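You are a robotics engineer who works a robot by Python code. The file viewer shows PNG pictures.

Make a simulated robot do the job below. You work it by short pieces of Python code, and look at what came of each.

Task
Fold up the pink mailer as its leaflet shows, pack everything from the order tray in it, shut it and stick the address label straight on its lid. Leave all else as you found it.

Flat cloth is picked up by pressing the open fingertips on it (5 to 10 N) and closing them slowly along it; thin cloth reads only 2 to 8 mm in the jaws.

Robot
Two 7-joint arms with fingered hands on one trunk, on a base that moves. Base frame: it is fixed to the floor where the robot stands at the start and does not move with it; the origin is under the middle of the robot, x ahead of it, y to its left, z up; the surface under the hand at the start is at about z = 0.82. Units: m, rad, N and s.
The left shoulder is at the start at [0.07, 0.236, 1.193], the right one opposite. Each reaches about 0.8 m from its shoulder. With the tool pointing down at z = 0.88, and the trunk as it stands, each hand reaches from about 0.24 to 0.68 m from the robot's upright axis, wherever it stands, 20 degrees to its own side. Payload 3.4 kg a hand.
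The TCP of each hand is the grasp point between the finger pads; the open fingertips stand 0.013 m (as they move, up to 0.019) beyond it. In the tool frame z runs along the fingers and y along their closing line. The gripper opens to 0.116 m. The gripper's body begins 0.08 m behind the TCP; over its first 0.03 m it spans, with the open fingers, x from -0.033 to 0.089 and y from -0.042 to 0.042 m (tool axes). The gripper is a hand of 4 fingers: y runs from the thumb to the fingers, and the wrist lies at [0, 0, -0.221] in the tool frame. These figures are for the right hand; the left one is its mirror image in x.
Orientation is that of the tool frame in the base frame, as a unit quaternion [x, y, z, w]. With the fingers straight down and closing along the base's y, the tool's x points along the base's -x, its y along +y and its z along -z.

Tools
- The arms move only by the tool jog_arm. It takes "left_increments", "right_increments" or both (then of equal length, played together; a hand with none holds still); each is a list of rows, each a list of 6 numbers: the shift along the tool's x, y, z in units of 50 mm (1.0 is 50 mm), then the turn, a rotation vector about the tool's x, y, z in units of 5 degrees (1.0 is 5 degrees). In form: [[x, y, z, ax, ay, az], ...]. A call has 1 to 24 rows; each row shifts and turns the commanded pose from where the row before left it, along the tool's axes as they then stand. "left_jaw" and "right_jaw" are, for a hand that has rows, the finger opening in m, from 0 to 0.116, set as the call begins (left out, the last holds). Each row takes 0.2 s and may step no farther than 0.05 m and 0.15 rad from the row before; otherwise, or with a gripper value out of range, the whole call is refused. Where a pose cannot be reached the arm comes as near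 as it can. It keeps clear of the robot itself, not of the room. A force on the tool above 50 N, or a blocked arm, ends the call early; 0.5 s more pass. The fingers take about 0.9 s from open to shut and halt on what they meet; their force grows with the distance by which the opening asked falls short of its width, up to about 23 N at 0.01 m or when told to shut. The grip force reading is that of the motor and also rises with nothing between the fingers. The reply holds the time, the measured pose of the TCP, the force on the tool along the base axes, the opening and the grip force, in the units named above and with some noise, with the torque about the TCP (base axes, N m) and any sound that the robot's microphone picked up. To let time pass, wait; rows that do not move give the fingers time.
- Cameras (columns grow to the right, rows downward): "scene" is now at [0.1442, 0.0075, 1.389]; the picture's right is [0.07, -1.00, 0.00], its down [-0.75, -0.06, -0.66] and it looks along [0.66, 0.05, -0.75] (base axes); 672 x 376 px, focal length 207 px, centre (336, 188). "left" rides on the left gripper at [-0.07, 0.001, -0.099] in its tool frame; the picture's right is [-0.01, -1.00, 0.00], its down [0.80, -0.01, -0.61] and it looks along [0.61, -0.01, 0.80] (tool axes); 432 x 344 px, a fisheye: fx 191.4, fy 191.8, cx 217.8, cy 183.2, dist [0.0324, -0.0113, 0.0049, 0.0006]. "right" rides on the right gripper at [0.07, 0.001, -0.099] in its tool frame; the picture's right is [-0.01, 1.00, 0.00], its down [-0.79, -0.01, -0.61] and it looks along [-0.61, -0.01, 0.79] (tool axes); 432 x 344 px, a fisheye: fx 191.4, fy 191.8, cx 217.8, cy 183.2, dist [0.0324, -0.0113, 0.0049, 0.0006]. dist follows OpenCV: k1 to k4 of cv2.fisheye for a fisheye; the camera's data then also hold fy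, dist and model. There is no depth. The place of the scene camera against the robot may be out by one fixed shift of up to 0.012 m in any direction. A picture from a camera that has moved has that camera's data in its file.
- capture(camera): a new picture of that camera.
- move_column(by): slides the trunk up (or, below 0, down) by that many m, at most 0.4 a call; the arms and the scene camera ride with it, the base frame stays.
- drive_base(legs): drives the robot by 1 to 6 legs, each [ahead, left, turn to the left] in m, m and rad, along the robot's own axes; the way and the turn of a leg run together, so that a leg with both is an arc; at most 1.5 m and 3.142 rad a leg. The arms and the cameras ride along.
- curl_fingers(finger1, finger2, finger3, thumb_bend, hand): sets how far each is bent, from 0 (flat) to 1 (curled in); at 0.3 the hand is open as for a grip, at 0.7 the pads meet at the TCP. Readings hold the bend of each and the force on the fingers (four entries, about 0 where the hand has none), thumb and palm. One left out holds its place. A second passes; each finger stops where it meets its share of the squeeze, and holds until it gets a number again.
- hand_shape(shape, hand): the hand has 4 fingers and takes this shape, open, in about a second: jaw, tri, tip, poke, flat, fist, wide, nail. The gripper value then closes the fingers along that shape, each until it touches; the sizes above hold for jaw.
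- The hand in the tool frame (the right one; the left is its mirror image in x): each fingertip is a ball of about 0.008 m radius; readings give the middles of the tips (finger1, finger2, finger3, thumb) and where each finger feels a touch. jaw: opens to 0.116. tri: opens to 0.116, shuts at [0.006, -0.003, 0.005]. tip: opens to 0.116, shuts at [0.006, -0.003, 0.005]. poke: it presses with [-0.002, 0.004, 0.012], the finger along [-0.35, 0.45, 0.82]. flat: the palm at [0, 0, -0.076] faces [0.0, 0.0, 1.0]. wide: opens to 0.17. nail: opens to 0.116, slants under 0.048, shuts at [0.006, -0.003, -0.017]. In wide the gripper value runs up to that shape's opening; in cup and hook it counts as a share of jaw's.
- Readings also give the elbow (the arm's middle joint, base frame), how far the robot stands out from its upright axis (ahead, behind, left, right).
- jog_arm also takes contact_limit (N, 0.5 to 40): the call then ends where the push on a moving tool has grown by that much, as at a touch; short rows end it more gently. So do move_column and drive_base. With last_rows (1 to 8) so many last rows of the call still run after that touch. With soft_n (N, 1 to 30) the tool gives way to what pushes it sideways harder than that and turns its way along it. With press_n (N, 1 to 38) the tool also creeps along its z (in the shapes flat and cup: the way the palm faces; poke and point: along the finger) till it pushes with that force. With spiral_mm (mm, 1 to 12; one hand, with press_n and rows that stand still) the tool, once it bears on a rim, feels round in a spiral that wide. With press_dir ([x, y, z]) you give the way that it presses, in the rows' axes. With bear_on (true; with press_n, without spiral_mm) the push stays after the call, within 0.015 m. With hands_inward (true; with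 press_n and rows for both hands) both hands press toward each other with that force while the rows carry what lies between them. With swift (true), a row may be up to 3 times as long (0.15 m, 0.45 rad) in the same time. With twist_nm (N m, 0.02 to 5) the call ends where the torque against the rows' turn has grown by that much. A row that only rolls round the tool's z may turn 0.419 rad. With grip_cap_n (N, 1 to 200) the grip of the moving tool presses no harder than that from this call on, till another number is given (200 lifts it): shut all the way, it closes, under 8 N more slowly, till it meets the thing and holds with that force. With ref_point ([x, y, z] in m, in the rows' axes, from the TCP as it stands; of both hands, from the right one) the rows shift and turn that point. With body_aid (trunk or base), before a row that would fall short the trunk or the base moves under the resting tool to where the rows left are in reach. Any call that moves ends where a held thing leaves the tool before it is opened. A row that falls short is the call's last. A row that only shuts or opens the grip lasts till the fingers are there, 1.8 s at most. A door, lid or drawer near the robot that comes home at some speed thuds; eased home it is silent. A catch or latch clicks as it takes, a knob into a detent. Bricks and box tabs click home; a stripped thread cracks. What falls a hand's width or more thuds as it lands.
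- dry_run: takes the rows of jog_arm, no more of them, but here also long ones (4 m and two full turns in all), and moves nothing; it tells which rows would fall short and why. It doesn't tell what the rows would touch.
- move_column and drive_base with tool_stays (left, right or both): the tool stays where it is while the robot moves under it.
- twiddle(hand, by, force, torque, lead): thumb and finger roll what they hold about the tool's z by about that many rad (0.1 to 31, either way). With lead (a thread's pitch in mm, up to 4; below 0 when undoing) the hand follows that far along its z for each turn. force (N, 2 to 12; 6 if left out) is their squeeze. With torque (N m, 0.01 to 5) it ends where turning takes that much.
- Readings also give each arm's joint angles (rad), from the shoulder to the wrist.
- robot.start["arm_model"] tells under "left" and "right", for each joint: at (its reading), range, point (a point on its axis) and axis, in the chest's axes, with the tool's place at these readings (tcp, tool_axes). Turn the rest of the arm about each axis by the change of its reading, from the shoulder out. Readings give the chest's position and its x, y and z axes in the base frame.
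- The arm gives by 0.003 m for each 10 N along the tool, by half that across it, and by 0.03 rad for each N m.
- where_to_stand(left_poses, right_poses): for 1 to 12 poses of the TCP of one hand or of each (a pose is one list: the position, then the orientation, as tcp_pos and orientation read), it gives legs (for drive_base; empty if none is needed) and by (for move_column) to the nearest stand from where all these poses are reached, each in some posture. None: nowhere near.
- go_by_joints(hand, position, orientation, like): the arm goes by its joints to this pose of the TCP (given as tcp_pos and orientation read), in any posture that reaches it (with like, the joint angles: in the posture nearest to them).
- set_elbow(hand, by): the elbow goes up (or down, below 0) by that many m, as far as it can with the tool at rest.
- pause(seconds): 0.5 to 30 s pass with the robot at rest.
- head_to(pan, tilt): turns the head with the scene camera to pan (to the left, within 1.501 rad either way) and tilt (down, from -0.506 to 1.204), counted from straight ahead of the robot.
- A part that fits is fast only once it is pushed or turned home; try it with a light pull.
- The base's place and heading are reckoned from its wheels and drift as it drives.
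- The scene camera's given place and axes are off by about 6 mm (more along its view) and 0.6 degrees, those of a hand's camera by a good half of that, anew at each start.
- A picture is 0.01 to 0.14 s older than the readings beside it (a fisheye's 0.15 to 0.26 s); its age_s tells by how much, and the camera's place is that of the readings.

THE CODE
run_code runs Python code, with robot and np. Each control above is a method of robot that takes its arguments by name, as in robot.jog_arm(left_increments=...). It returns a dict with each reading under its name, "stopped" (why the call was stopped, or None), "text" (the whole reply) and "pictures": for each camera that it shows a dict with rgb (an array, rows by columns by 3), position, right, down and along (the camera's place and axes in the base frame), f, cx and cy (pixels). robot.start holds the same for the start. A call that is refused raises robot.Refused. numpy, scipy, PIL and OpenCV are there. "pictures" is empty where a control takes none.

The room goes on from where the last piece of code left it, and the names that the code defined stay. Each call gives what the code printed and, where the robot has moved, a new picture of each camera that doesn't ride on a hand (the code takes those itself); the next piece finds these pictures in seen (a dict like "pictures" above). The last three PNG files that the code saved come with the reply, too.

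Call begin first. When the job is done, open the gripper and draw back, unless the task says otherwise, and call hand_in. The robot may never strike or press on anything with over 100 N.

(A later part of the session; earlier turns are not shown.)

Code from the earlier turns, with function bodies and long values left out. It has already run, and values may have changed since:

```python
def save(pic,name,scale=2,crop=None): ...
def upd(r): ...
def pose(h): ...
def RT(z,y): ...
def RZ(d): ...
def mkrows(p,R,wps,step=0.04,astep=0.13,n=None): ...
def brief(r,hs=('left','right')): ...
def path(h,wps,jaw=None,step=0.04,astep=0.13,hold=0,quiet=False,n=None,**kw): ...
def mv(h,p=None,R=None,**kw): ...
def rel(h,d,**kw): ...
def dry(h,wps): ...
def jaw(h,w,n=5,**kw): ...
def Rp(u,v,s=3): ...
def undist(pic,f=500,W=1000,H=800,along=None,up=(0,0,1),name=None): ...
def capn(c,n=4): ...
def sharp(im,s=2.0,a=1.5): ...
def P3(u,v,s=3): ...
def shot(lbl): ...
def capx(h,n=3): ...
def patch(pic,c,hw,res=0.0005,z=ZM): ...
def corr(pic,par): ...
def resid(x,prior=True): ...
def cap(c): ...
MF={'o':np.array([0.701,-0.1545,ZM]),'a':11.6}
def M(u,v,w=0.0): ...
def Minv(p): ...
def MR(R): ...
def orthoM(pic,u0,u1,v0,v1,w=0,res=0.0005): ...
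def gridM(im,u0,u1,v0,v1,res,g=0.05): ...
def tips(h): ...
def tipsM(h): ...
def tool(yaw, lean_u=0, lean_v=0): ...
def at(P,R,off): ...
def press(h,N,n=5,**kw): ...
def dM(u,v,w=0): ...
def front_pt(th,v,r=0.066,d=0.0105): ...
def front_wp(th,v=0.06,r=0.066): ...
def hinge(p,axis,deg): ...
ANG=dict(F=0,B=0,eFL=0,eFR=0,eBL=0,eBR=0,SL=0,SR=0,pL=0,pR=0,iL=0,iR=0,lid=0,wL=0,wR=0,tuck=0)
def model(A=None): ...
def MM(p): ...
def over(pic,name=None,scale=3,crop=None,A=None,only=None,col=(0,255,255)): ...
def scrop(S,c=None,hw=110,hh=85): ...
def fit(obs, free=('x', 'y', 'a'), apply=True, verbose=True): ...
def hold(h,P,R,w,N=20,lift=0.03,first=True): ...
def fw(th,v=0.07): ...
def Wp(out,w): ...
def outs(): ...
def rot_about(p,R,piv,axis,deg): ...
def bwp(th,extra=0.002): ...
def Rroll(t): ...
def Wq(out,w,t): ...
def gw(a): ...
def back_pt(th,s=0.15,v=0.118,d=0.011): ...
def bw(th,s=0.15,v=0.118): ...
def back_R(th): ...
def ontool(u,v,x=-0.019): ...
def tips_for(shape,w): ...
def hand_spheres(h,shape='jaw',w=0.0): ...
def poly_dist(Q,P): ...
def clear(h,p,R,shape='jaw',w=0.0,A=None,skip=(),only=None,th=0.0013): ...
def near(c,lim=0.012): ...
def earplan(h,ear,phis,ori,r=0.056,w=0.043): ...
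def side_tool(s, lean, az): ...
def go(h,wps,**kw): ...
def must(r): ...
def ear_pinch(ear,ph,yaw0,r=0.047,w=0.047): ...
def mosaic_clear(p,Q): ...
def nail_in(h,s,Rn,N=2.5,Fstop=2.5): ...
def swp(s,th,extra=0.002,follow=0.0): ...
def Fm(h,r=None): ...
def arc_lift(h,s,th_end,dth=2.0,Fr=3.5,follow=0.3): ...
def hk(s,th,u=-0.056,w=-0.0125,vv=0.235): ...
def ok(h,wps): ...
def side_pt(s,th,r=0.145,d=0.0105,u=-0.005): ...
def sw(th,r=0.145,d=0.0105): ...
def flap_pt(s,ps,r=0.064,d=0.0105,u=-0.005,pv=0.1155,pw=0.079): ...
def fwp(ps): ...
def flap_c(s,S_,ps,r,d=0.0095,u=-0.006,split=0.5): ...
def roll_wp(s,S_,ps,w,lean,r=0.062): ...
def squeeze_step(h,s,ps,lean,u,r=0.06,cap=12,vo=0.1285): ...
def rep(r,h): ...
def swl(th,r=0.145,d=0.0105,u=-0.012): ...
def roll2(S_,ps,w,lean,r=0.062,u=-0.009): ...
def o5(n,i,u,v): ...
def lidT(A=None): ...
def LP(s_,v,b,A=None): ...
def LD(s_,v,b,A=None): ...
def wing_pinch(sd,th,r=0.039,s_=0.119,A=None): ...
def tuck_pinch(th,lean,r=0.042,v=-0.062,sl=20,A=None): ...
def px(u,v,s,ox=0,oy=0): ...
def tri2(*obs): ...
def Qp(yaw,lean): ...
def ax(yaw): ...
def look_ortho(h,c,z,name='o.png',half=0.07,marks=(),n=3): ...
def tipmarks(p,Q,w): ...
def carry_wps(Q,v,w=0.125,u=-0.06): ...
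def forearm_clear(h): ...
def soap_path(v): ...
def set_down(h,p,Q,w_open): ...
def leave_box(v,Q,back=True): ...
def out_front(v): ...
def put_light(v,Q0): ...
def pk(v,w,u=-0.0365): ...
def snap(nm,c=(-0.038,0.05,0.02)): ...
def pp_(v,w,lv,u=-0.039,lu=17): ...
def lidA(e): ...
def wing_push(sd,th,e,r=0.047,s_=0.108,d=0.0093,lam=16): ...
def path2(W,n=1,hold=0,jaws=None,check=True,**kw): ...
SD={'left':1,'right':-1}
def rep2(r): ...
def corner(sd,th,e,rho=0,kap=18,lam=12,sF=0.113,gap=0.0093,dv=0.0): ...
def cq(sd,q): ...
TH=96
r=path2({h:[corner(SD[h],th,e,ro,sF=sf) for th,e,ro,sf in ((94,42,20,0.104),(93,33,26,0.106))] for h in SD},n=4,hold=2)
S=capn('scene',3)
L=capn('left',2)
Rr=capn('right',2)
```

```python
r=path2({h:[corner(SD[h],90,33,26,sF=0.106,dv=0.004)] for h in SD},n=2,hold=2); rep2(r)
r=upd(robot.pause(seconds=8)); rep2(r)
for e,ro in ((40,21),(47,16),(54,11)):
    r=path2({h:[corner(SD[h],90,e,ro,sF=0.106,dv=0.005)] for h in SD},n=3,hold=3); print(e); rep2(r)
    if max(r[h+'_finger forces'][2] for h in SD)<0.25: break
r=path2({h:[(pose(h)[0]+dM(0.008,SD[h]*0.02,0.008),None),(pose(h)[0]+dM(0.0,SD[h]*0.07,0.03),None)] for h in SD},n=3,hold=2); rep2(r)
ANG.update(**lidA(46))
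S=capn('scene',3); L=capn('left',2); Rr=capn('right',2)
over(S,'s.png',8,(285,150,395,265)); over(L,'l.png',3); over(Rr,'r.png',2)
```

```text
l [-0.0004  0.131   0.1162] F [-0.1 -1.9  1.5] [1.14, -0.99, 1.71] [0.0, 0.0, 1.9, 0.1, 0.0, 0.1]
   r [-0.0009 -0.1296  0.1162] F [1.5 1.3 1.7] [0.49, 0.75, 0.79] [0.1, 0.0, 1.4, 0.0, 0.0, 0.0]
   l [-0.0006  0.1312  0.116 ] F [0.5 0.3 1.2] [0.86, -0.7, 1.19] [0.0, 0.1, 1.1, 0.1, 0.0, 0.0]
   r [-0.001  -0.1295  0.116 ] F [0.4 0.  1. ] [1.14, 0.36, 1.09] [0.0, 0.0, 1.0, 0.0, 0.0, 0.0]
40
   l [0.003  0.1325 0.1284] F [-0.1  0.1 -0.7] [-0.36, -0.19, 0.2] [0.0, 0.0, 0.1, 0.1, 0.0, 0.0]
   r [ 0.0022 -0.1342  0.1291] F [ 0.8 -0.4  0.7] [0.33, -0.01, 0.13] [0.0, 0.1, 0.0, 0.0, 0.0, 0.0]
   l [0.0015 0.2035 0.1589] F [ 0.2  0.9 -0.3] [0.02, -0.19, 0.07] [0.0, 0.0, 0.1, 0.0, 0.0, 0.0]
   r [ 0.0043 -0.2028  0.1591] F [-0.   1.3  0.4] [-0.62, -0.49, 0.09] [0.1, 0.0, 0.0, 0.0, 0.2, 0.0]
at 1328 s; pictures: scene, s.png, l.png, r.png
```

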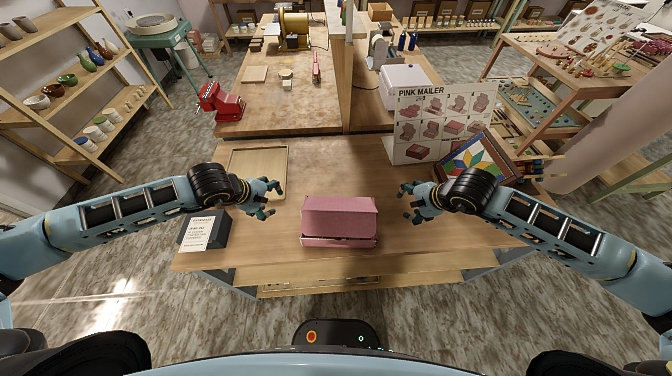

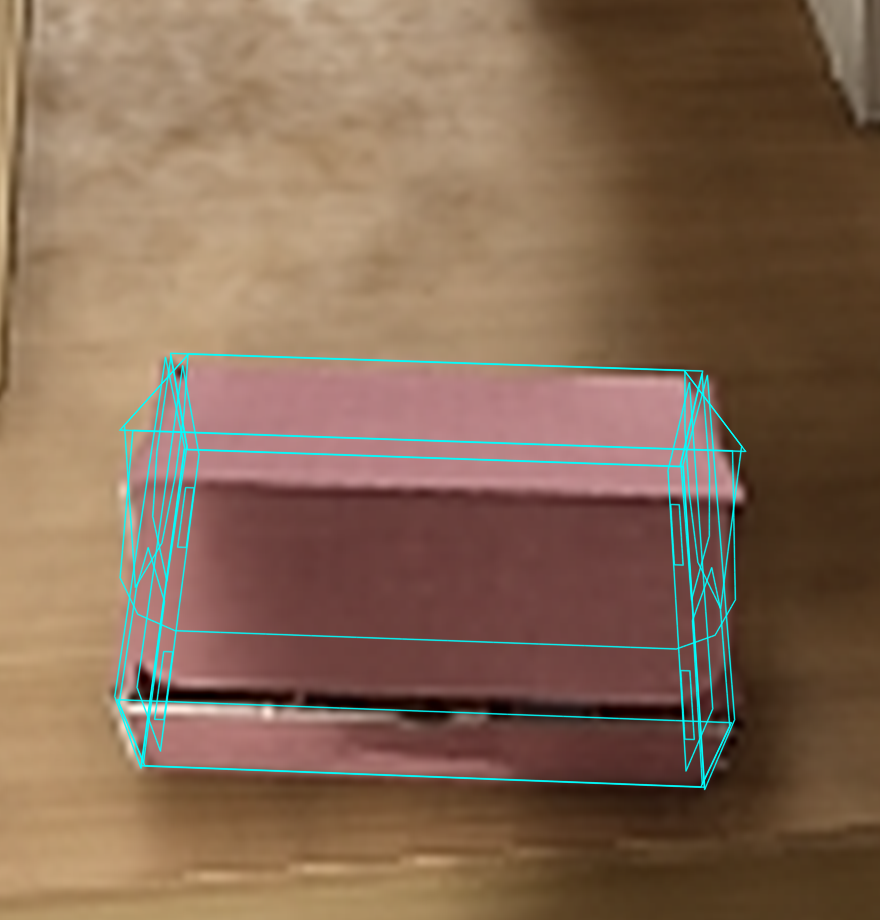

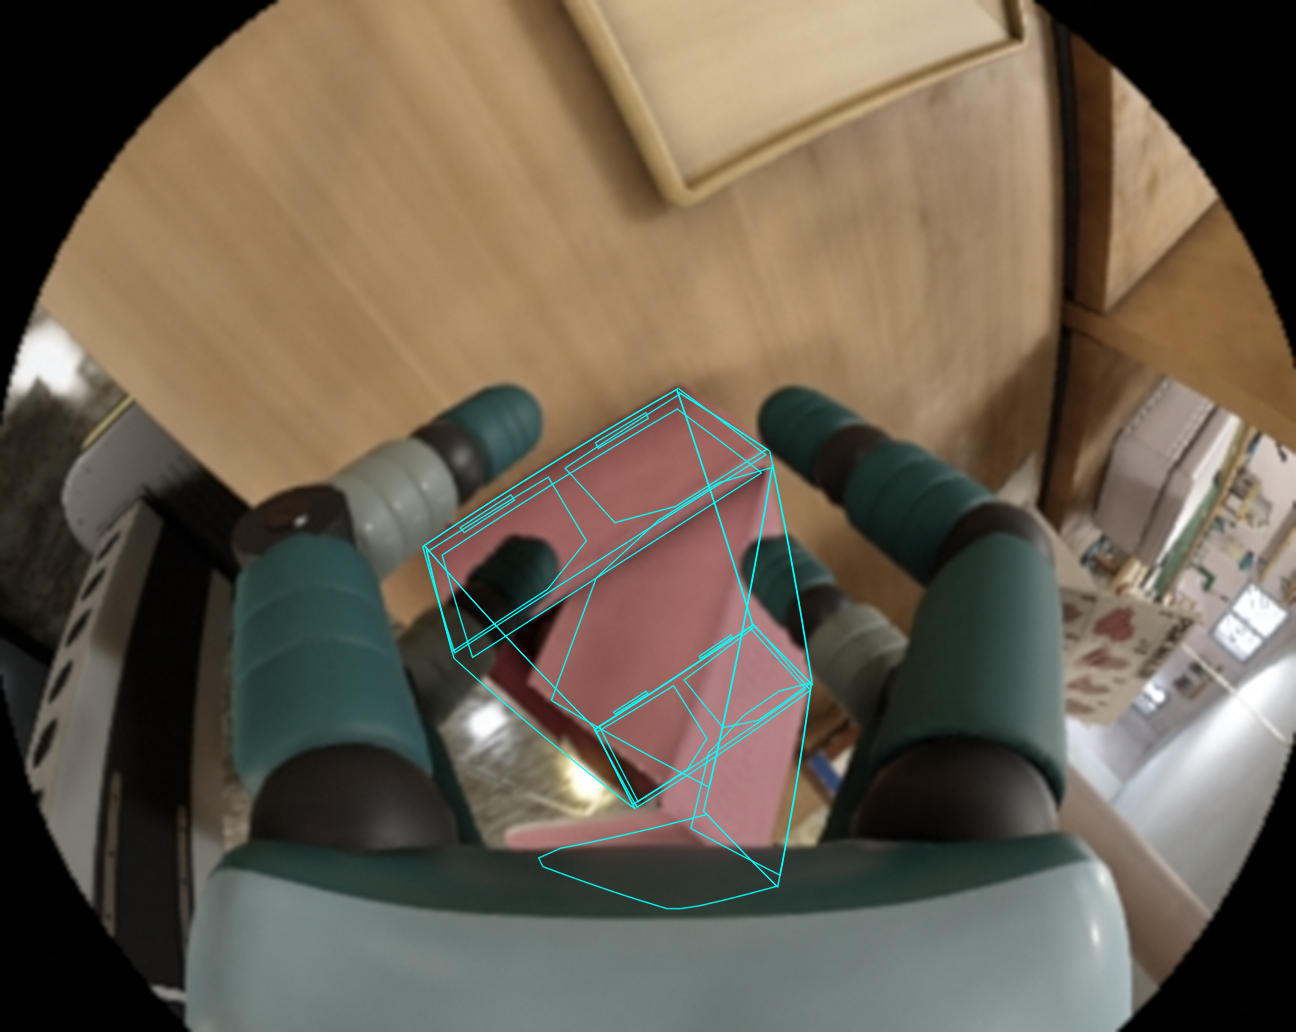

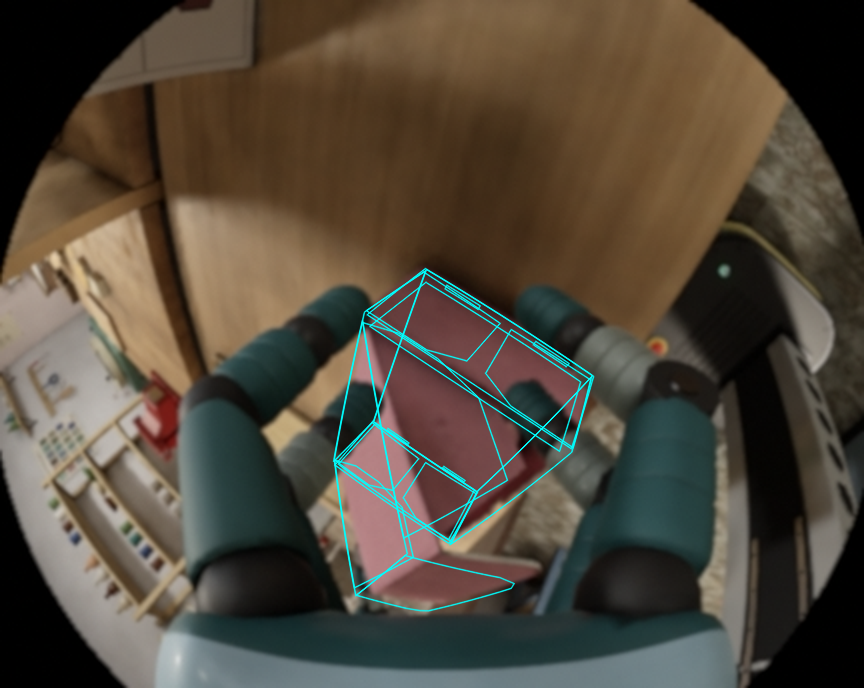

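```python
def o8(n,i,u,v): return (S,n,i,u,v,8,285,150)
obs=[o8('lid',1,122,478),o8('lid',2,743,495),o8('tuck',(3,4),300,692),o8('tuck',(3,4),600,704),o8('base',(3,0),300,774),o8('base',(3,0),600,785),o8('F',1,118,704),
     (L,'wL',4,530,684,3),(L,'lid',1,662,812,3),(L,'base',0,424,549,3),(L,'base',1,676,390,3),(Rr,'lid',2,440,550,2),(Rr,'base',2,425,268,2),(Rr,'base',3,594,374,2)]
fit(obs,free=('x','y','a','lid','tuck'))
E=180-ANG['B']-ANG['lid']; print('e',E)
def clampP(th,e,s_=0.102,r=0.037,v=-0.012,d=0.0093,dl=0.0093):
    A=lidA(e); t=np.radians(th)
    a=LP(s_,v,-dl,A); b=LP(0.152+r*np.cos(t)+d*np.sin(t),v,r*np.sin(t)-d*np.cos(t),A)
    y=(b-a)/np.linalg.norm(b-a); z=np.cross(dM(0,-1,0),y); z=z if z[2]<0 else -z
    Q=RT(z,y); w=float(np.linalg.norm(b-a)-0.016)
    return (at((a+b)/2,Q,[0,0,0.005]),Q),w
for th,e in ((66,38),(80,37),(95,35),(108,33),(108,27),(108,20)):
    (p,Q),w=clampP(th,e); z=RZ(-MF['a']).apply(Q.apply([0,0,1.]))
    print(th,e,Minv(p).round(3),'w %.3f lean %.0f'%(w,np.degrees(np.arcsin(z[0]))),list(clear('right',p,Q,'jaw',w,A={**lidA(e),'tuck':th}).items())[:4], 'tuck tip',model({**lidA(e),'tuck':th})['tuck'][3].round(3))
Qb=tool(0,-7,-8); Pb=at(M(0.0885,-0.005,0.032),Qb,[0.019,0,0.005])
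print(Minv(Pb).round(3),list(clear('left',Pb,Qb,'jaw',0.03).items())[:4], 'wrist',(Pb+Qb.apply([0,0,-0.221])).round(3))
print(robot.dry_run(left_increments=mkrows(*pose('left'),[(M(0.07,0.20,0.17),tool(45,0,-8)),(Pb+dM(0.02,0.08,0.10),Qb),(Pb+dM(0.012,0,0.07),Qb),(Pb+dM(0.012,0,0),Qb)],step=10,astep=10))['text'][:300])
```

```text
fit {'x': -1.5, 'y': -1.1, 'a': 0.2, 'lid': 6.0, 'tuck': -2.7} err mm [0.2, 1.4, 2.7, 3.2, 0.4, 0.2, 0.8, 1.0, 3.9, 0.8, 1.4, 1.6, 1.9, 0.6] 
  {'o': array([ 0.668 , -0.1101,  0.8215]), 'a': np.float64(-1.93916090060341)} {'lid': 53.5, 'tuck': 62.3}
e 40.005413039480906
66 38 [-0.033 -0.012  0.157] w 0.067 lean -10 [('lid', (-0.0, 'tip')), ('tuck', (-0.0, 'tip')), ('wR', (0.0688, 'tip')), ('F', (0.0721, 'tip'))] tuck tip [-0.098  0.084  0.137]
80 37 [-0.034 -0.012  0.151] w 0.063 lean -3 [('lid', (-0.0, 'tip')), ('tuck', (-0.0, 'tip')), ('F', (0.0609, 'tip')), ('wR', (0.0688, 'tip'))] tuck tip [-0.09   0.084  0.12 ]
95 35 [-0.034 -0.012  0.143] w 0.057 lean 5 [('lid', (0.0, 'tip')), ('tuck', (0.0, 'tip')), ('F', (0.0483, 'tip')), ('wR', (0.0688, 'tip'))] tuck tip [-0.077  0.084  0.103]
108 33 [-0.033 -0.012  0.136] w 0.051 lean 12 [('lid', (-0.0, 'tip')), ('tuck', (0.0, 'tip')), ('F', (0.0395, 'tip')), ('wR', (0.0671, 'cam'))] tuck tip [-0.064  0.084  0.092]
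108 27 [-0.039 -0.012  0.124] w 0.051 lean 18 [('lid', (0.0, 'tip')), ('tuck', (0.0, 'tip')), ('F', (0.0234, 'tip')), ('wR', (0.0671, 'cam'))] tuck tip [-0.065  0.084  0.077]
108 20 [-0.044 -0.012  0.109] w 0.051 lean 25 [('lid', (0.0, 'tip')), ('tuck', (-0.0, 'tip')), ('F', (0.0052, 'tip')), ('wR', (0.0671, 'cam'))] tuck tip [-0.064  0.084  0.059]
[ 0.108 -0.005  0.035] [('B', (-0.0006, 'dist')), ('lid', (-0.0006, 'dist')), ('base', (0.0217, 'tip')), ('wR', (0.0537, 'dist'))] wrist [ 0.804 -0.089  1.073]
left hand would fall short: row 3, 4 (row 3: the arm is stretched; short by 0.046 m and 0.0 rad; the last pose is in reach with the trunk moved by -0.15 m; with body_aid the robot looks for a place from which the rows are in reach)
left fingertips at the last pose, as now bent (base frame): [[0.808,
at 1328 s; pictures: scene
```

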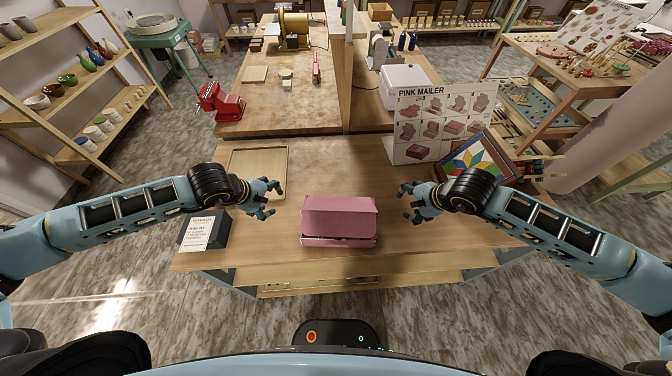

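```python
Qb=tool(0,-7,-12); Pb=at(M(0.0885,0.0,0.032),Qb,[0.019,0,0.005])
r=go('left',[(M(0.05,0.20,0.17),tool(50,0,-12)),(Pb+dM(0.0,0.17,0.12),Qb)],jaw=0.035,quiet=True); rep(r,'left')
(p,Q),w=clampP(62,40,v=-0.015)
r=go('right',[(M(-0.02,-0.19,0.24),tool(90,0,5)),(M(-0.025,-0.06,0.25),Q),(p-Q.apply([0,0,0.06]),Q)],jaw=w+0.008,quiet=True); rep(r,'right')
r=upd(robot.drive_base(legs=[[0.04,0,0]],tool_stays='both')); print(r['robot x, y, heading'],r['stopped'])
r=upd(robot.move_column(by=-0.06,tool_stays='both')); print(r['chest position'],r['stopped'])
r=go('left',[(Pb+dM(0.015,0.06,0.10),Qb),(Pb+dM(0.015,0,0.07),Qb)],quiet=True,hold=2); rep(r,'left'); print(r['left_elbow'],forearm_clear('left'))
S=capn('scene',3); L=capn('left',2); Rr=capn('right',2)
over(S,'s.png',5,(255,130,425,280)); over(L,'l.png',2); over(Rr,'r.png',3)
```

```text
[0.1089 0.1703 0.1518] F [0.2 0.4 0.4] w 0.0343 [0.0, 0.0, 0.0, 0.1, 0.1, 0.1] tips v,w [0.1929 0.1939 0.145  0.1434] [0.1393 0.144  0.1545 0.1499] 
[-0.0159 -0.0148  0.2198] F [ 0.2  0.4 -0.1] w 0.0747 [0.0, 0.0, 0.0, 0.1, 0.0, 0.0] tips v,w [-0.0337  0.0042  0.0045 -0.0341] [0.2264 0.227  0.2041 0.2054] 
[0.2541, -0.0977, -0.042] None
[0.2578, -0.0969, 1.2521] None
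[0.1221 0.0011 0.1027] F [0.1 0.1 0.1] w 0.0342 [0.0, 0.1, 0.1, 0.1, 0.1, 0.0] tips v,w [ 0.0236  0.0246 -0.0242 -0.0258] [0.0901 0.0948 0.1055 0.1009] 
[0.5933, 0.1378, 1.1626] 0.174
at 1339 s; pictures: scene, s.png, l.png, r.png
```

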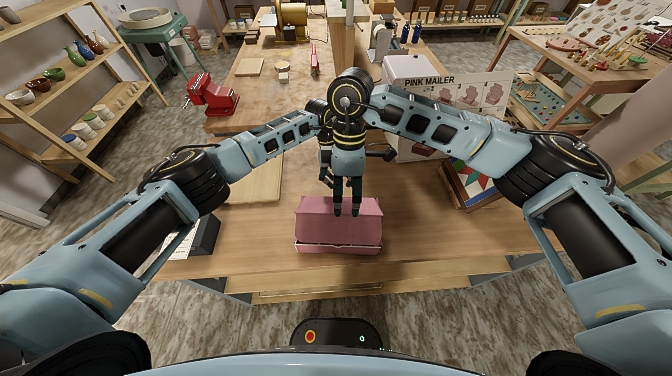

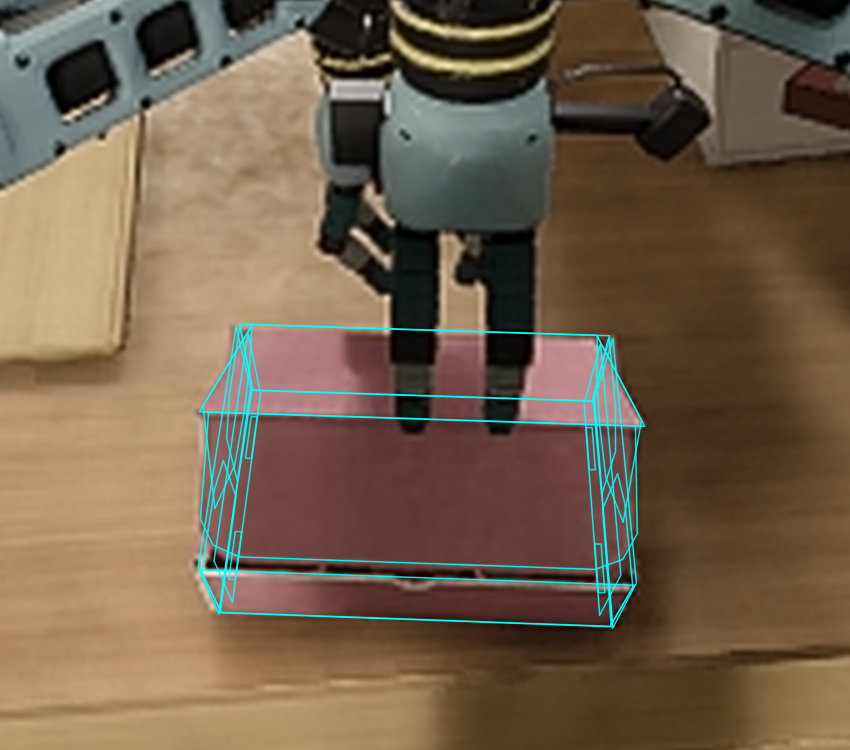

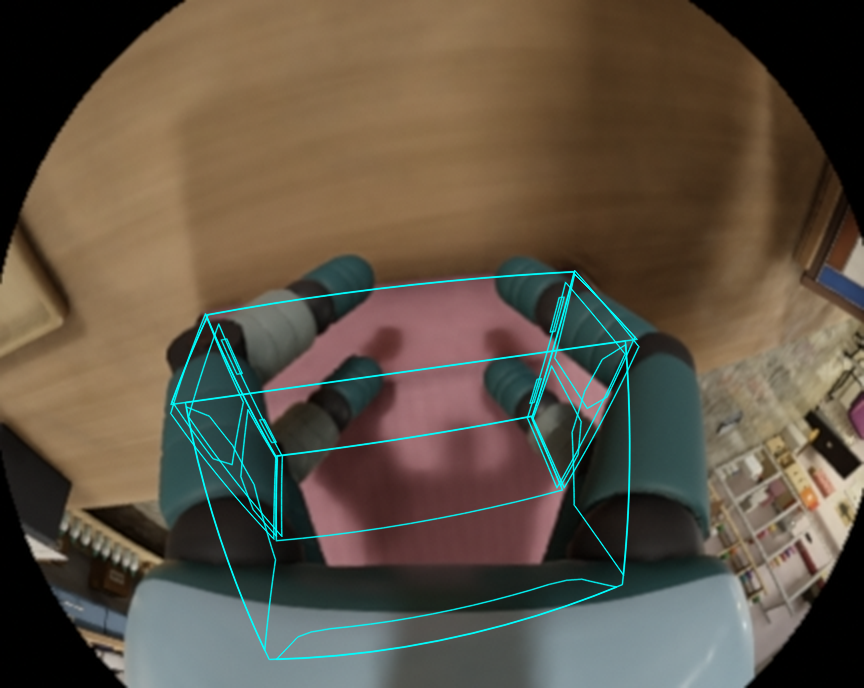

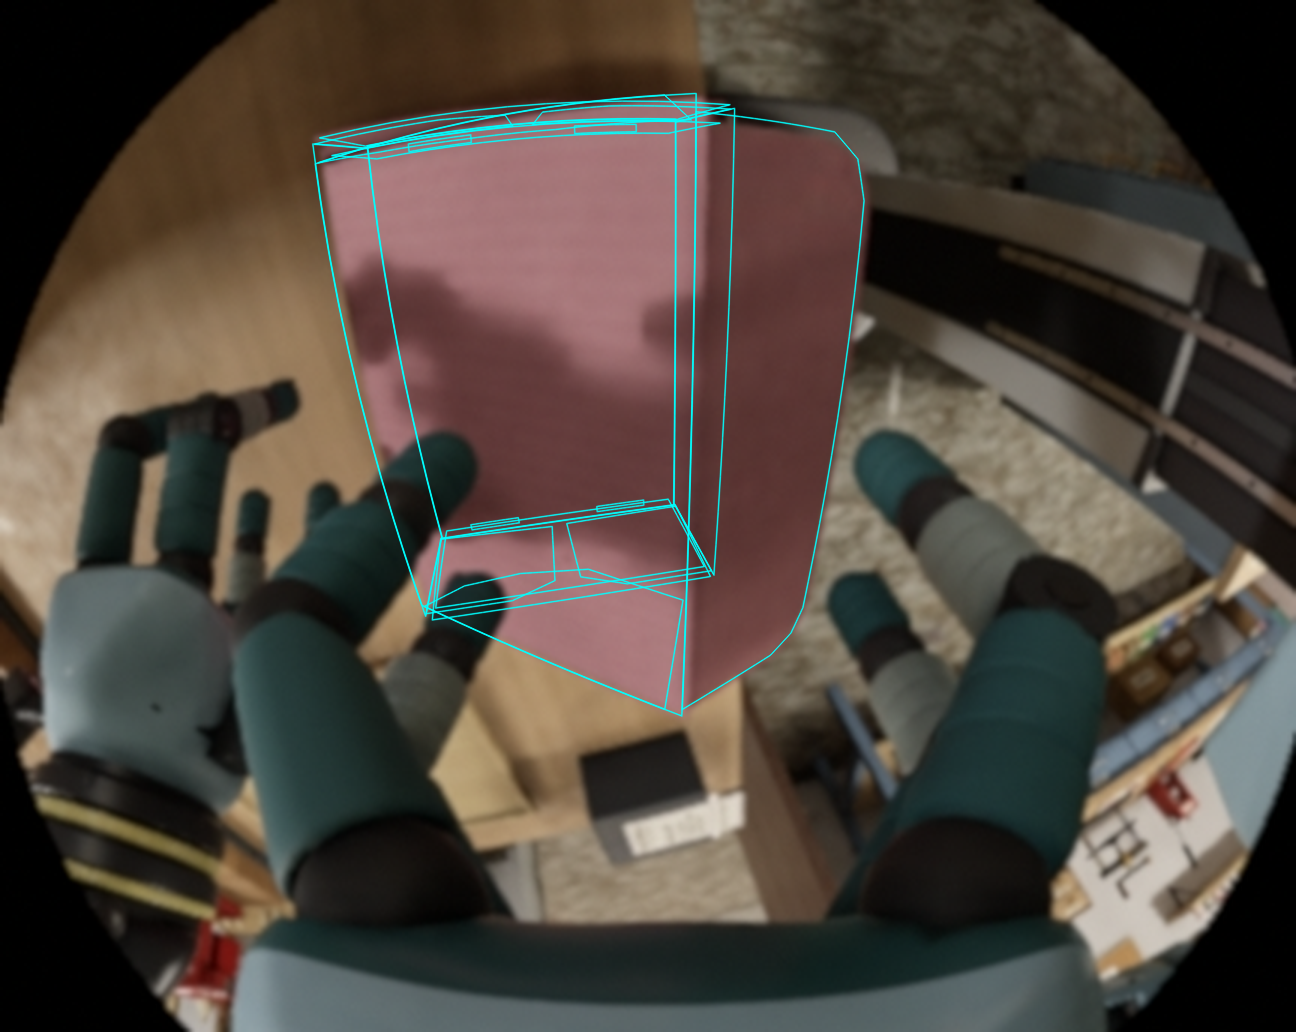

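```python
MF['o']=MF['o']+dM(-0.002,0.0005,0)
Pb=at(M(0.0890,0.0,0.032),Qb,[0.019,0,0.005])
r=go('left',[(Pb+dM(0.012,0,0),Qb)],quiet=True,step=0.012,contact_limit=3); rep(r,'left')
r=go('left',[(Pb,Qb)],quiet=True,step=0.003,contact_limit=2,hold=1); rep(r,'left'); print(tipsM('left').round(4))
h='right'
def clamp_step(th,e,n=4,hold=2,**kw):
    (p,Q),w=clampP(th,e,v=-0.012,**kw)
    r=go('right',[(p,Q)],n=n,hold=hold,jaw=float(w),quiet=True,grip_cap_n=200)
    print(th,e,'w %.3f/%.3f'%(w,r['right_grip_width']),Minv(pose('right')[0]).round(4),'F',Fm('right').round(1),r['right_finger forces'],'| L',Fm('left').round(1),r['stopped'] or '',[l for l in r['text'].split('\n') if 'heard' in l])
    return r
r=clamp_step(58,42,n=8,d=0.012,dl=0.012)
for th,e in ((68,39),(82,37),(94,35),(105,33)):
    r=clamp_step(th,e)
    assert np.linalg.norm(Fm('right'))<15
ANG.update(tuck=104,**lidA(33))
S=capn('scene',3); Rr=capn('right',2)
over(S,'s.png',6,(270,165,410,280)); over(Rr,'r.png',3)
```

```text
[0.1212 0.0001 0.0347] F [ 0.1 -0.7 -0.5] w 0.0342 [0.1, 0.0, 0.1, 0.0, 0.1, 0.0] tips v,w [ 0.0226  0.0235 -0.0253 -0.0268] [0.022  0.0268 0.0376 0.0329] 
[0.1086 0.0003 0.0346] F [-0.2 -0.2 -0.8] w 0.0342 [0.0, 0.2, 0.0, 0.0, 0.0, 0.0] tips v,w [ 0.0229  0.0238 -0.025  -0.0265] [0.022  0.0267 0.0375 0.0329] 
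[[ 0.1268  0.0229  0.022 ]
 [ 0.0894  0.0238  0.0267]
 [ 0.0882 -0.025   0.0375]
 [ 0.126  -0.0265  0.0329]]
58 42 w 0.072/0.070 [-0.0266 -0.0112  0.1709] F [-0.3  1.2 -0.1] [0.1, 0.0, 0.0, 0.0, 0.1, 0.1] | L [-0.5 -0.   0.1]  []
68 39 w 0.067/0.066 [-0.0325 -0.0117  0.158 ] F [-0.1 -0.2 -0.1] [0.7, 0.3, 0.2, 0.0, 0.3, 0.0] | L [ 0.1 -0.1 -1. ]  []
t=1348.2 STOPPED: stopped in row 6 (right hand): the held thing left the tool; the commanded pose is now the measured one 
 R p=[ 0.6324 -0.1216  0.9717] z=[-0.04  0.   -1.  ] y=[-1.    0.04  0.04] F=[ 0.3 -0.1  1.6] w=0.0625 gf=0.1 ff=[0.7, 0.5, 0.1, 0.1, 0.0, 0.1]
  >> right joints allow a turn about the tool's z of: [1.571, -4.363]
  >> stopped in row 6 (right hand): the held thing left the tool; the commanded pose is now the measured one
82 37 w 0.062/0.062 [-0.0332 -0.0132  0.1502] F [ 0.3 -0.1  1.6] [0.7, 0.5, 0.1, 0.1, 0.0, 0.1] | L [ 0.2 -0.1 -0.1] stopped in row 6 (right hand): the held thing left the tool; the commanded pose is now the measured one []
94 35 w 0.058/0.058 [-0.0356 -0.0124  0.1444] F [-1.4 -1.1  2. ] [1.8, 1.5, 0.0, 0.0, 0.0, 0.0] | L [ 0.5 -0.3  0.1]  []
105 33 w 0.052/0.053 [-0.0336 -0.0112  0.1361] F [-3.9 -0.9  2.4] [2.6, 2.4, 0.0, 0.0, 0.1, 0.0] | L [ 3.3 -0.3 -0.6]  []
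at 1352 s; pictures: scene, s.png, r.png
```

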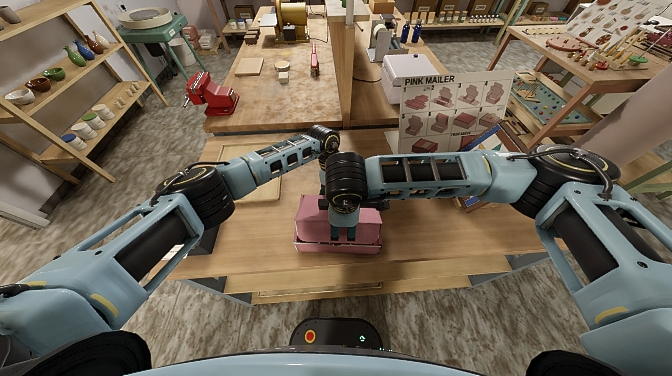

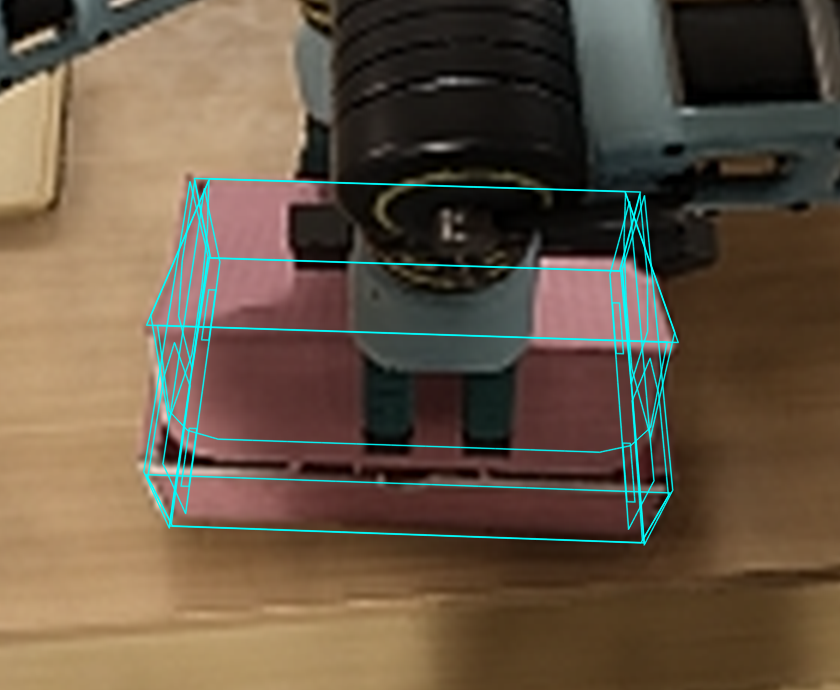

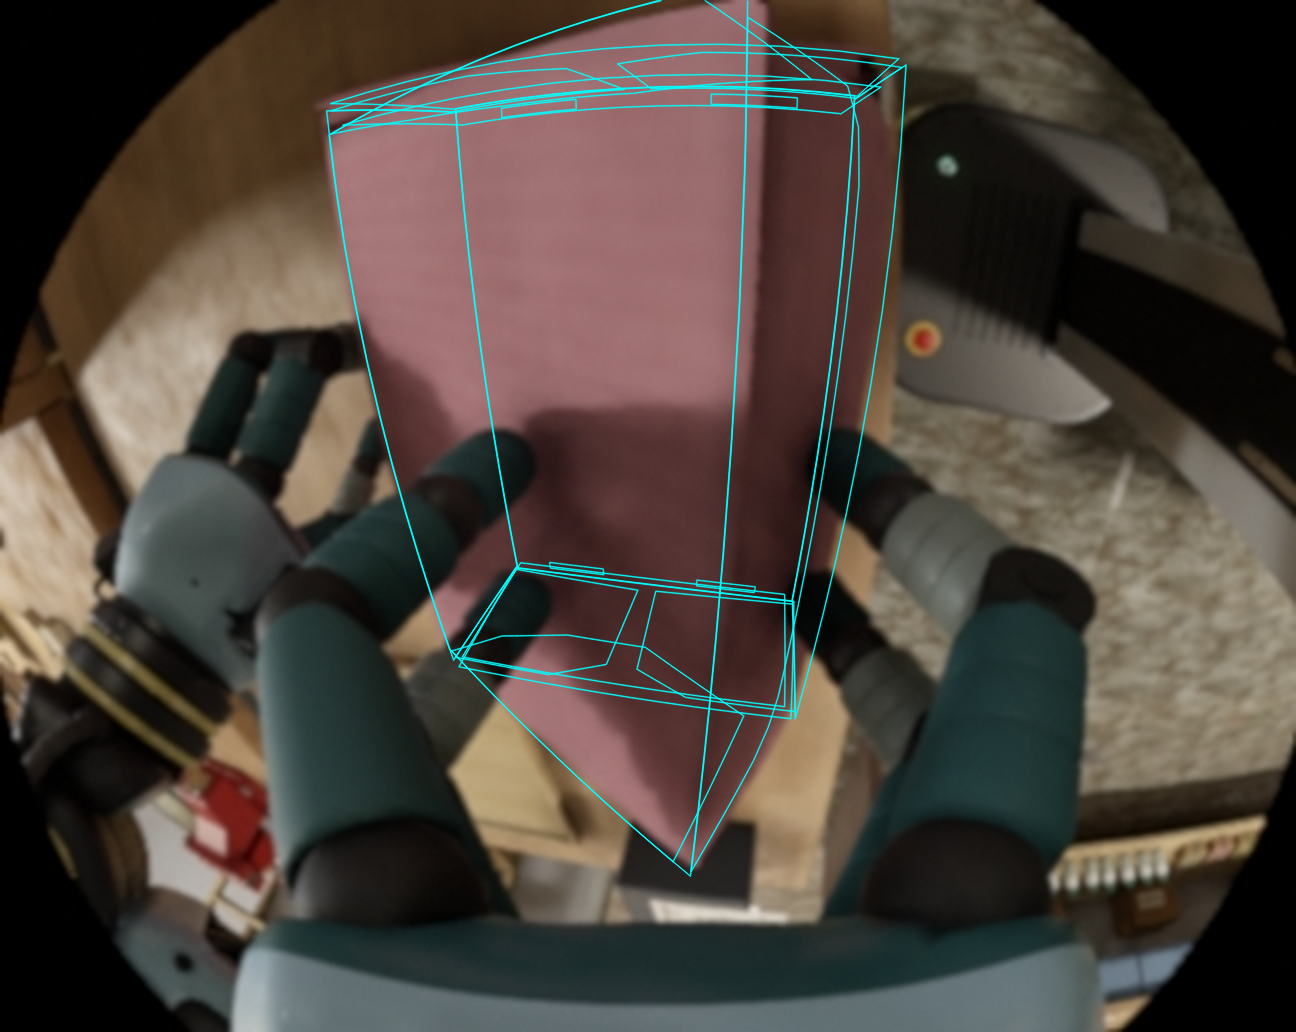

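```python
def o6(n,i,u,v): return (S,n,i,u,v,6,270,165)
obs=[o6('tuck',(3,4),300,460),o6('tuck',(3,4),550,468),o6('lid',(1,2),250,335),o6('lid',(1,2),600,344),o6('base',(3,0),300,532),o6('base',(3,0),550,540),
     (Rr,'lid',(1,2),764,100,3),(Rr,'lid',(1,2),753,400,3),(Rr,'tuck',(3,4),886,230,3),(Rr,'tuck',(3,4),873,370,3),(Rr,'B',(1,2),335,200,3)]
fit(obs,free=('x','lid','tuck')); print('e',180-ANG['B']-ANG['lid'],'tuck tip',model()['tuck'][3].round(4),'F top',model()['F'][1].round(4))
r=clamp_step(113,32.5)
S=capn('scene',3); Rr=capn('right',2)
save(S,'s.png',8,(285,190,395,270)); save(np.clip(Rr['rgb']*1.5,0,255),'r.png',5,(200,0,340,200))
```

```text
fit {'x': -0.4, 'lid': 1.1, 'tuck': -6.6} err mm [0.4, 0.1, 0.1, 0.9, 0.5, 0.1, 0.1, 0.7, 0.9, 0.5, 0.9] 
  {'o': array([ 0.6657, -0.1096,  0.8215]), 'a': np.float64(-1.93916090060341)} {'lid': 61.5, 'tuck': 97.4}
e 31.942303929408354 tuck tip [-0.0757  0.084   0.0934] F top [-0.0796  0.1165  0.078 ]
113 32.5 w 0.048/0.049 [-0.0324 -0.0117  0.1348] F [-5.   0.2  1.9] [2.7, 2.2, 0.0, 0.0, 0.0, 0.0] | L [3.9 0.8 0. ]  []
at 1354 s; pictures: scene, s.png, r.png
```

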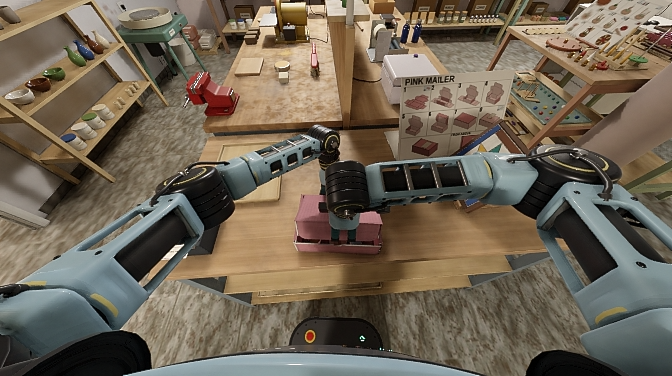

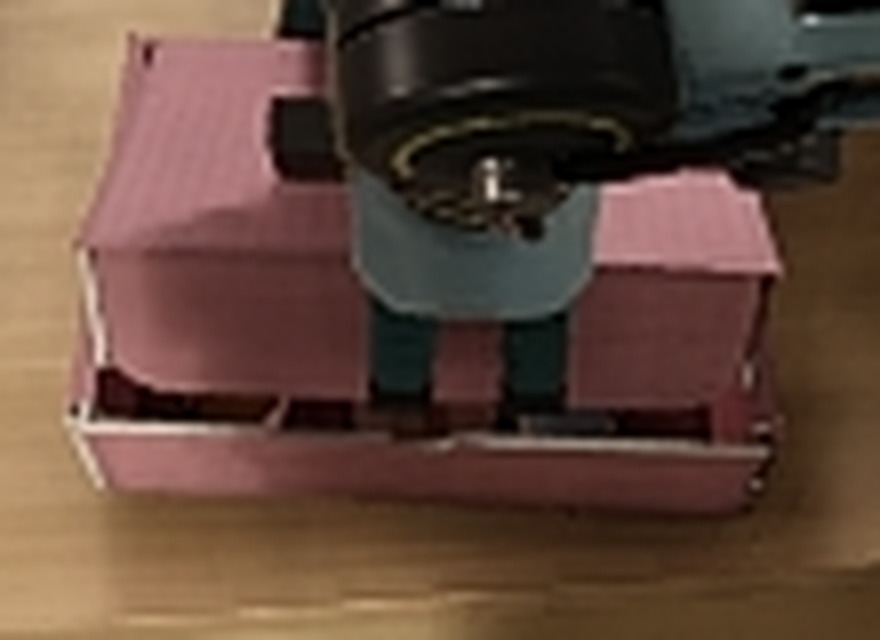

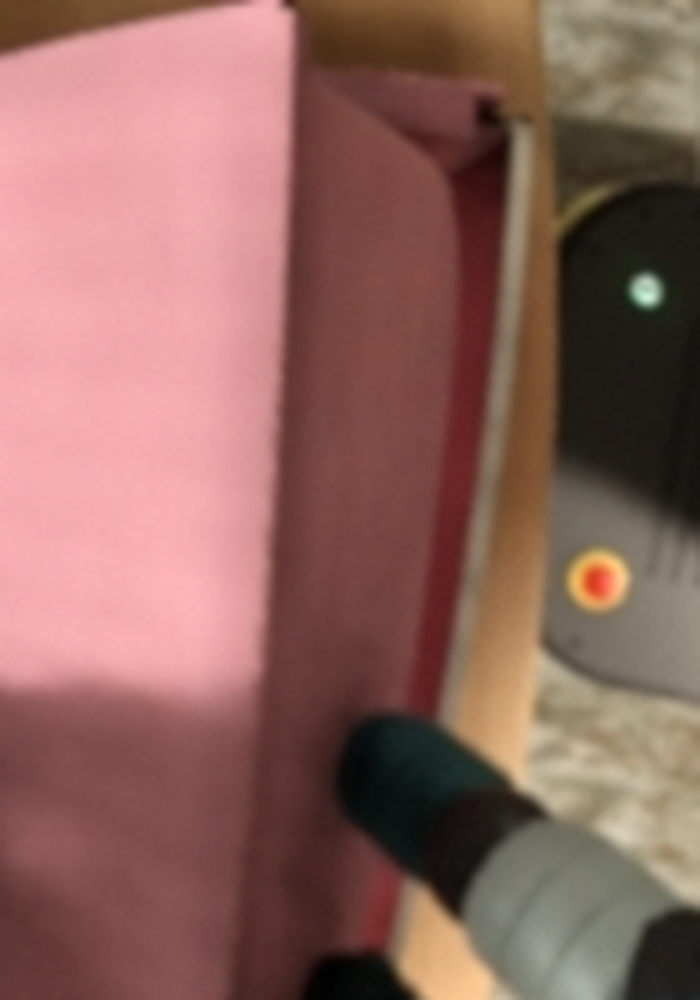

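```python
for th,e in ((113,28.5),(112,24.5),(110,21)):
    r=clamp_step(th,e,r=0.036)
    assert np.linalg.norm(Fm('right'))<14
print(tipsM('right').round(4))
S=capn('scene',3); Rr=capn('right',2)
save(S,'s.png',8,(285,190,395,270)); save(np.clip(Rr['rgb']*1.5,0,255),'r.png',5,(200,0,340,200))
```

```text
113 28.5 w 0.048/0.048 [-0.0347 -0.0132  0.1272] F [-3.4  1.7  1.9] [2.3, 1.5, 0.0, 0.1, 0.1, 0.1] | L [ 4.  -0.2 -0.3]  []
112 24.5 w 0.049/0.049 [-0.0385 -0.0103  0.117 ] F [-3.  -0.   1.6] [2.0, 1.2, 0.5, 0.0, 0.4, 0.0] | L [ 2.7 -0.1 -0.8]  []
110 21 w 0.050/0.050 [-0.041  -0.0122  0.1119] F [-0.2 -0.   1.9] [0.9, 1.3, 0.6, 0.1, 1.1, 0.1] | L [ 2.1  0.6 -0.5]  []
[[-0.0691 -0.0306  0.0942]
 [-0.0687  0.0066  0.0938]
 [-0.0097  0.0069  0.1212]
 [-0.008  -0.0313  0.1203]]
at 1359 s; pictures: scene, s.png, r.png
```

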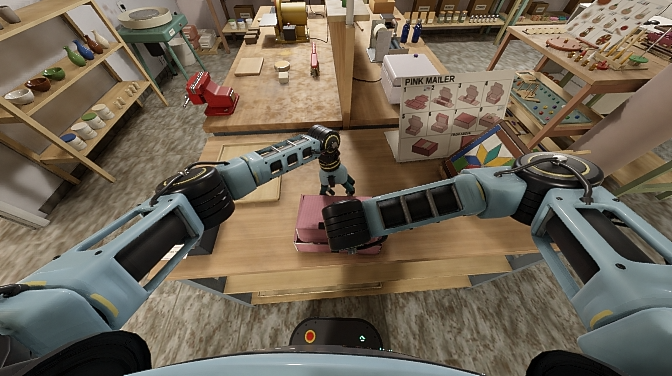

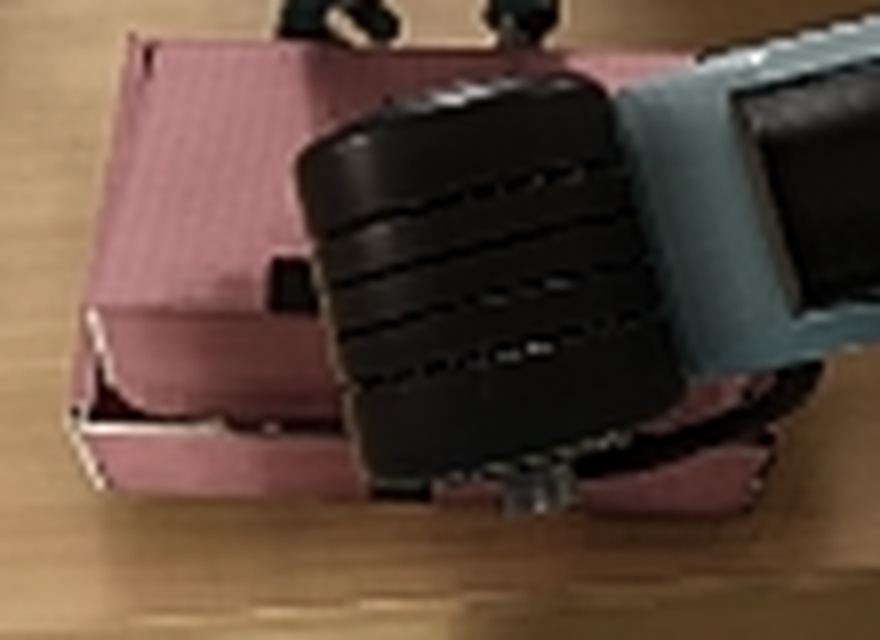

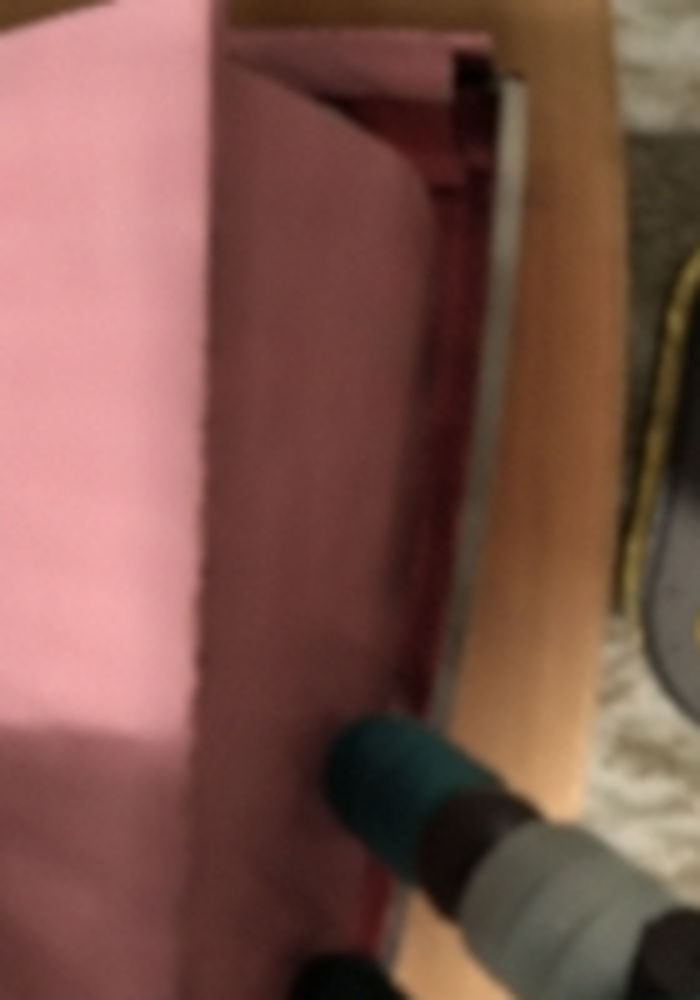

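```python
ANG.update(**lidA(21)); ANG['tuck']=103
print(ANG)
S=capn('scene');L=capn('left');Rr=capn('right')
save(S,'s.png',4,(220,60,500,330)); save(L,'l.png',2.5); save(Rr,'r.png',2.5)
print(tipsM('right')); print(tipsM('left')); print(Fm('right'),Fm('left'))
```

```text
{'F': np.float64(88.0642609479449), 'B': np.float64(86.51579854467303), 'eFL': 90, 'eFR': 90, 'eBL': 90, 'eBR': 90, 'SL': 90, 'SR': 90, 'pL': 90, 'pR': 90, 'iL': 90, 'iR': 90, 'lid': np.float64(72.48420145532697), 'wL': 90, 'wR': 90, 'tuck': 103}
[[-0.0691 -0.0306  0.0942]
 [-0.0687  0.0066  0.0938]
 [-0.0097  0.0069  0.1212]
 [-0.008  -0.0313  0.1203]]
[[ 0.1275  0.0227  0.0219]
 [ 0.0898  0.0252  0.0275]
 [ 0.0902 -0.0249  0.0387]
 [ 0.1267 -0.0267  0.0329]]
[-0.1999 -0.0068  1.9   ] [ 2.0819  0.5708 -0.5   ]
at 1359 s; pictures: s.png, l.png, r.png
```

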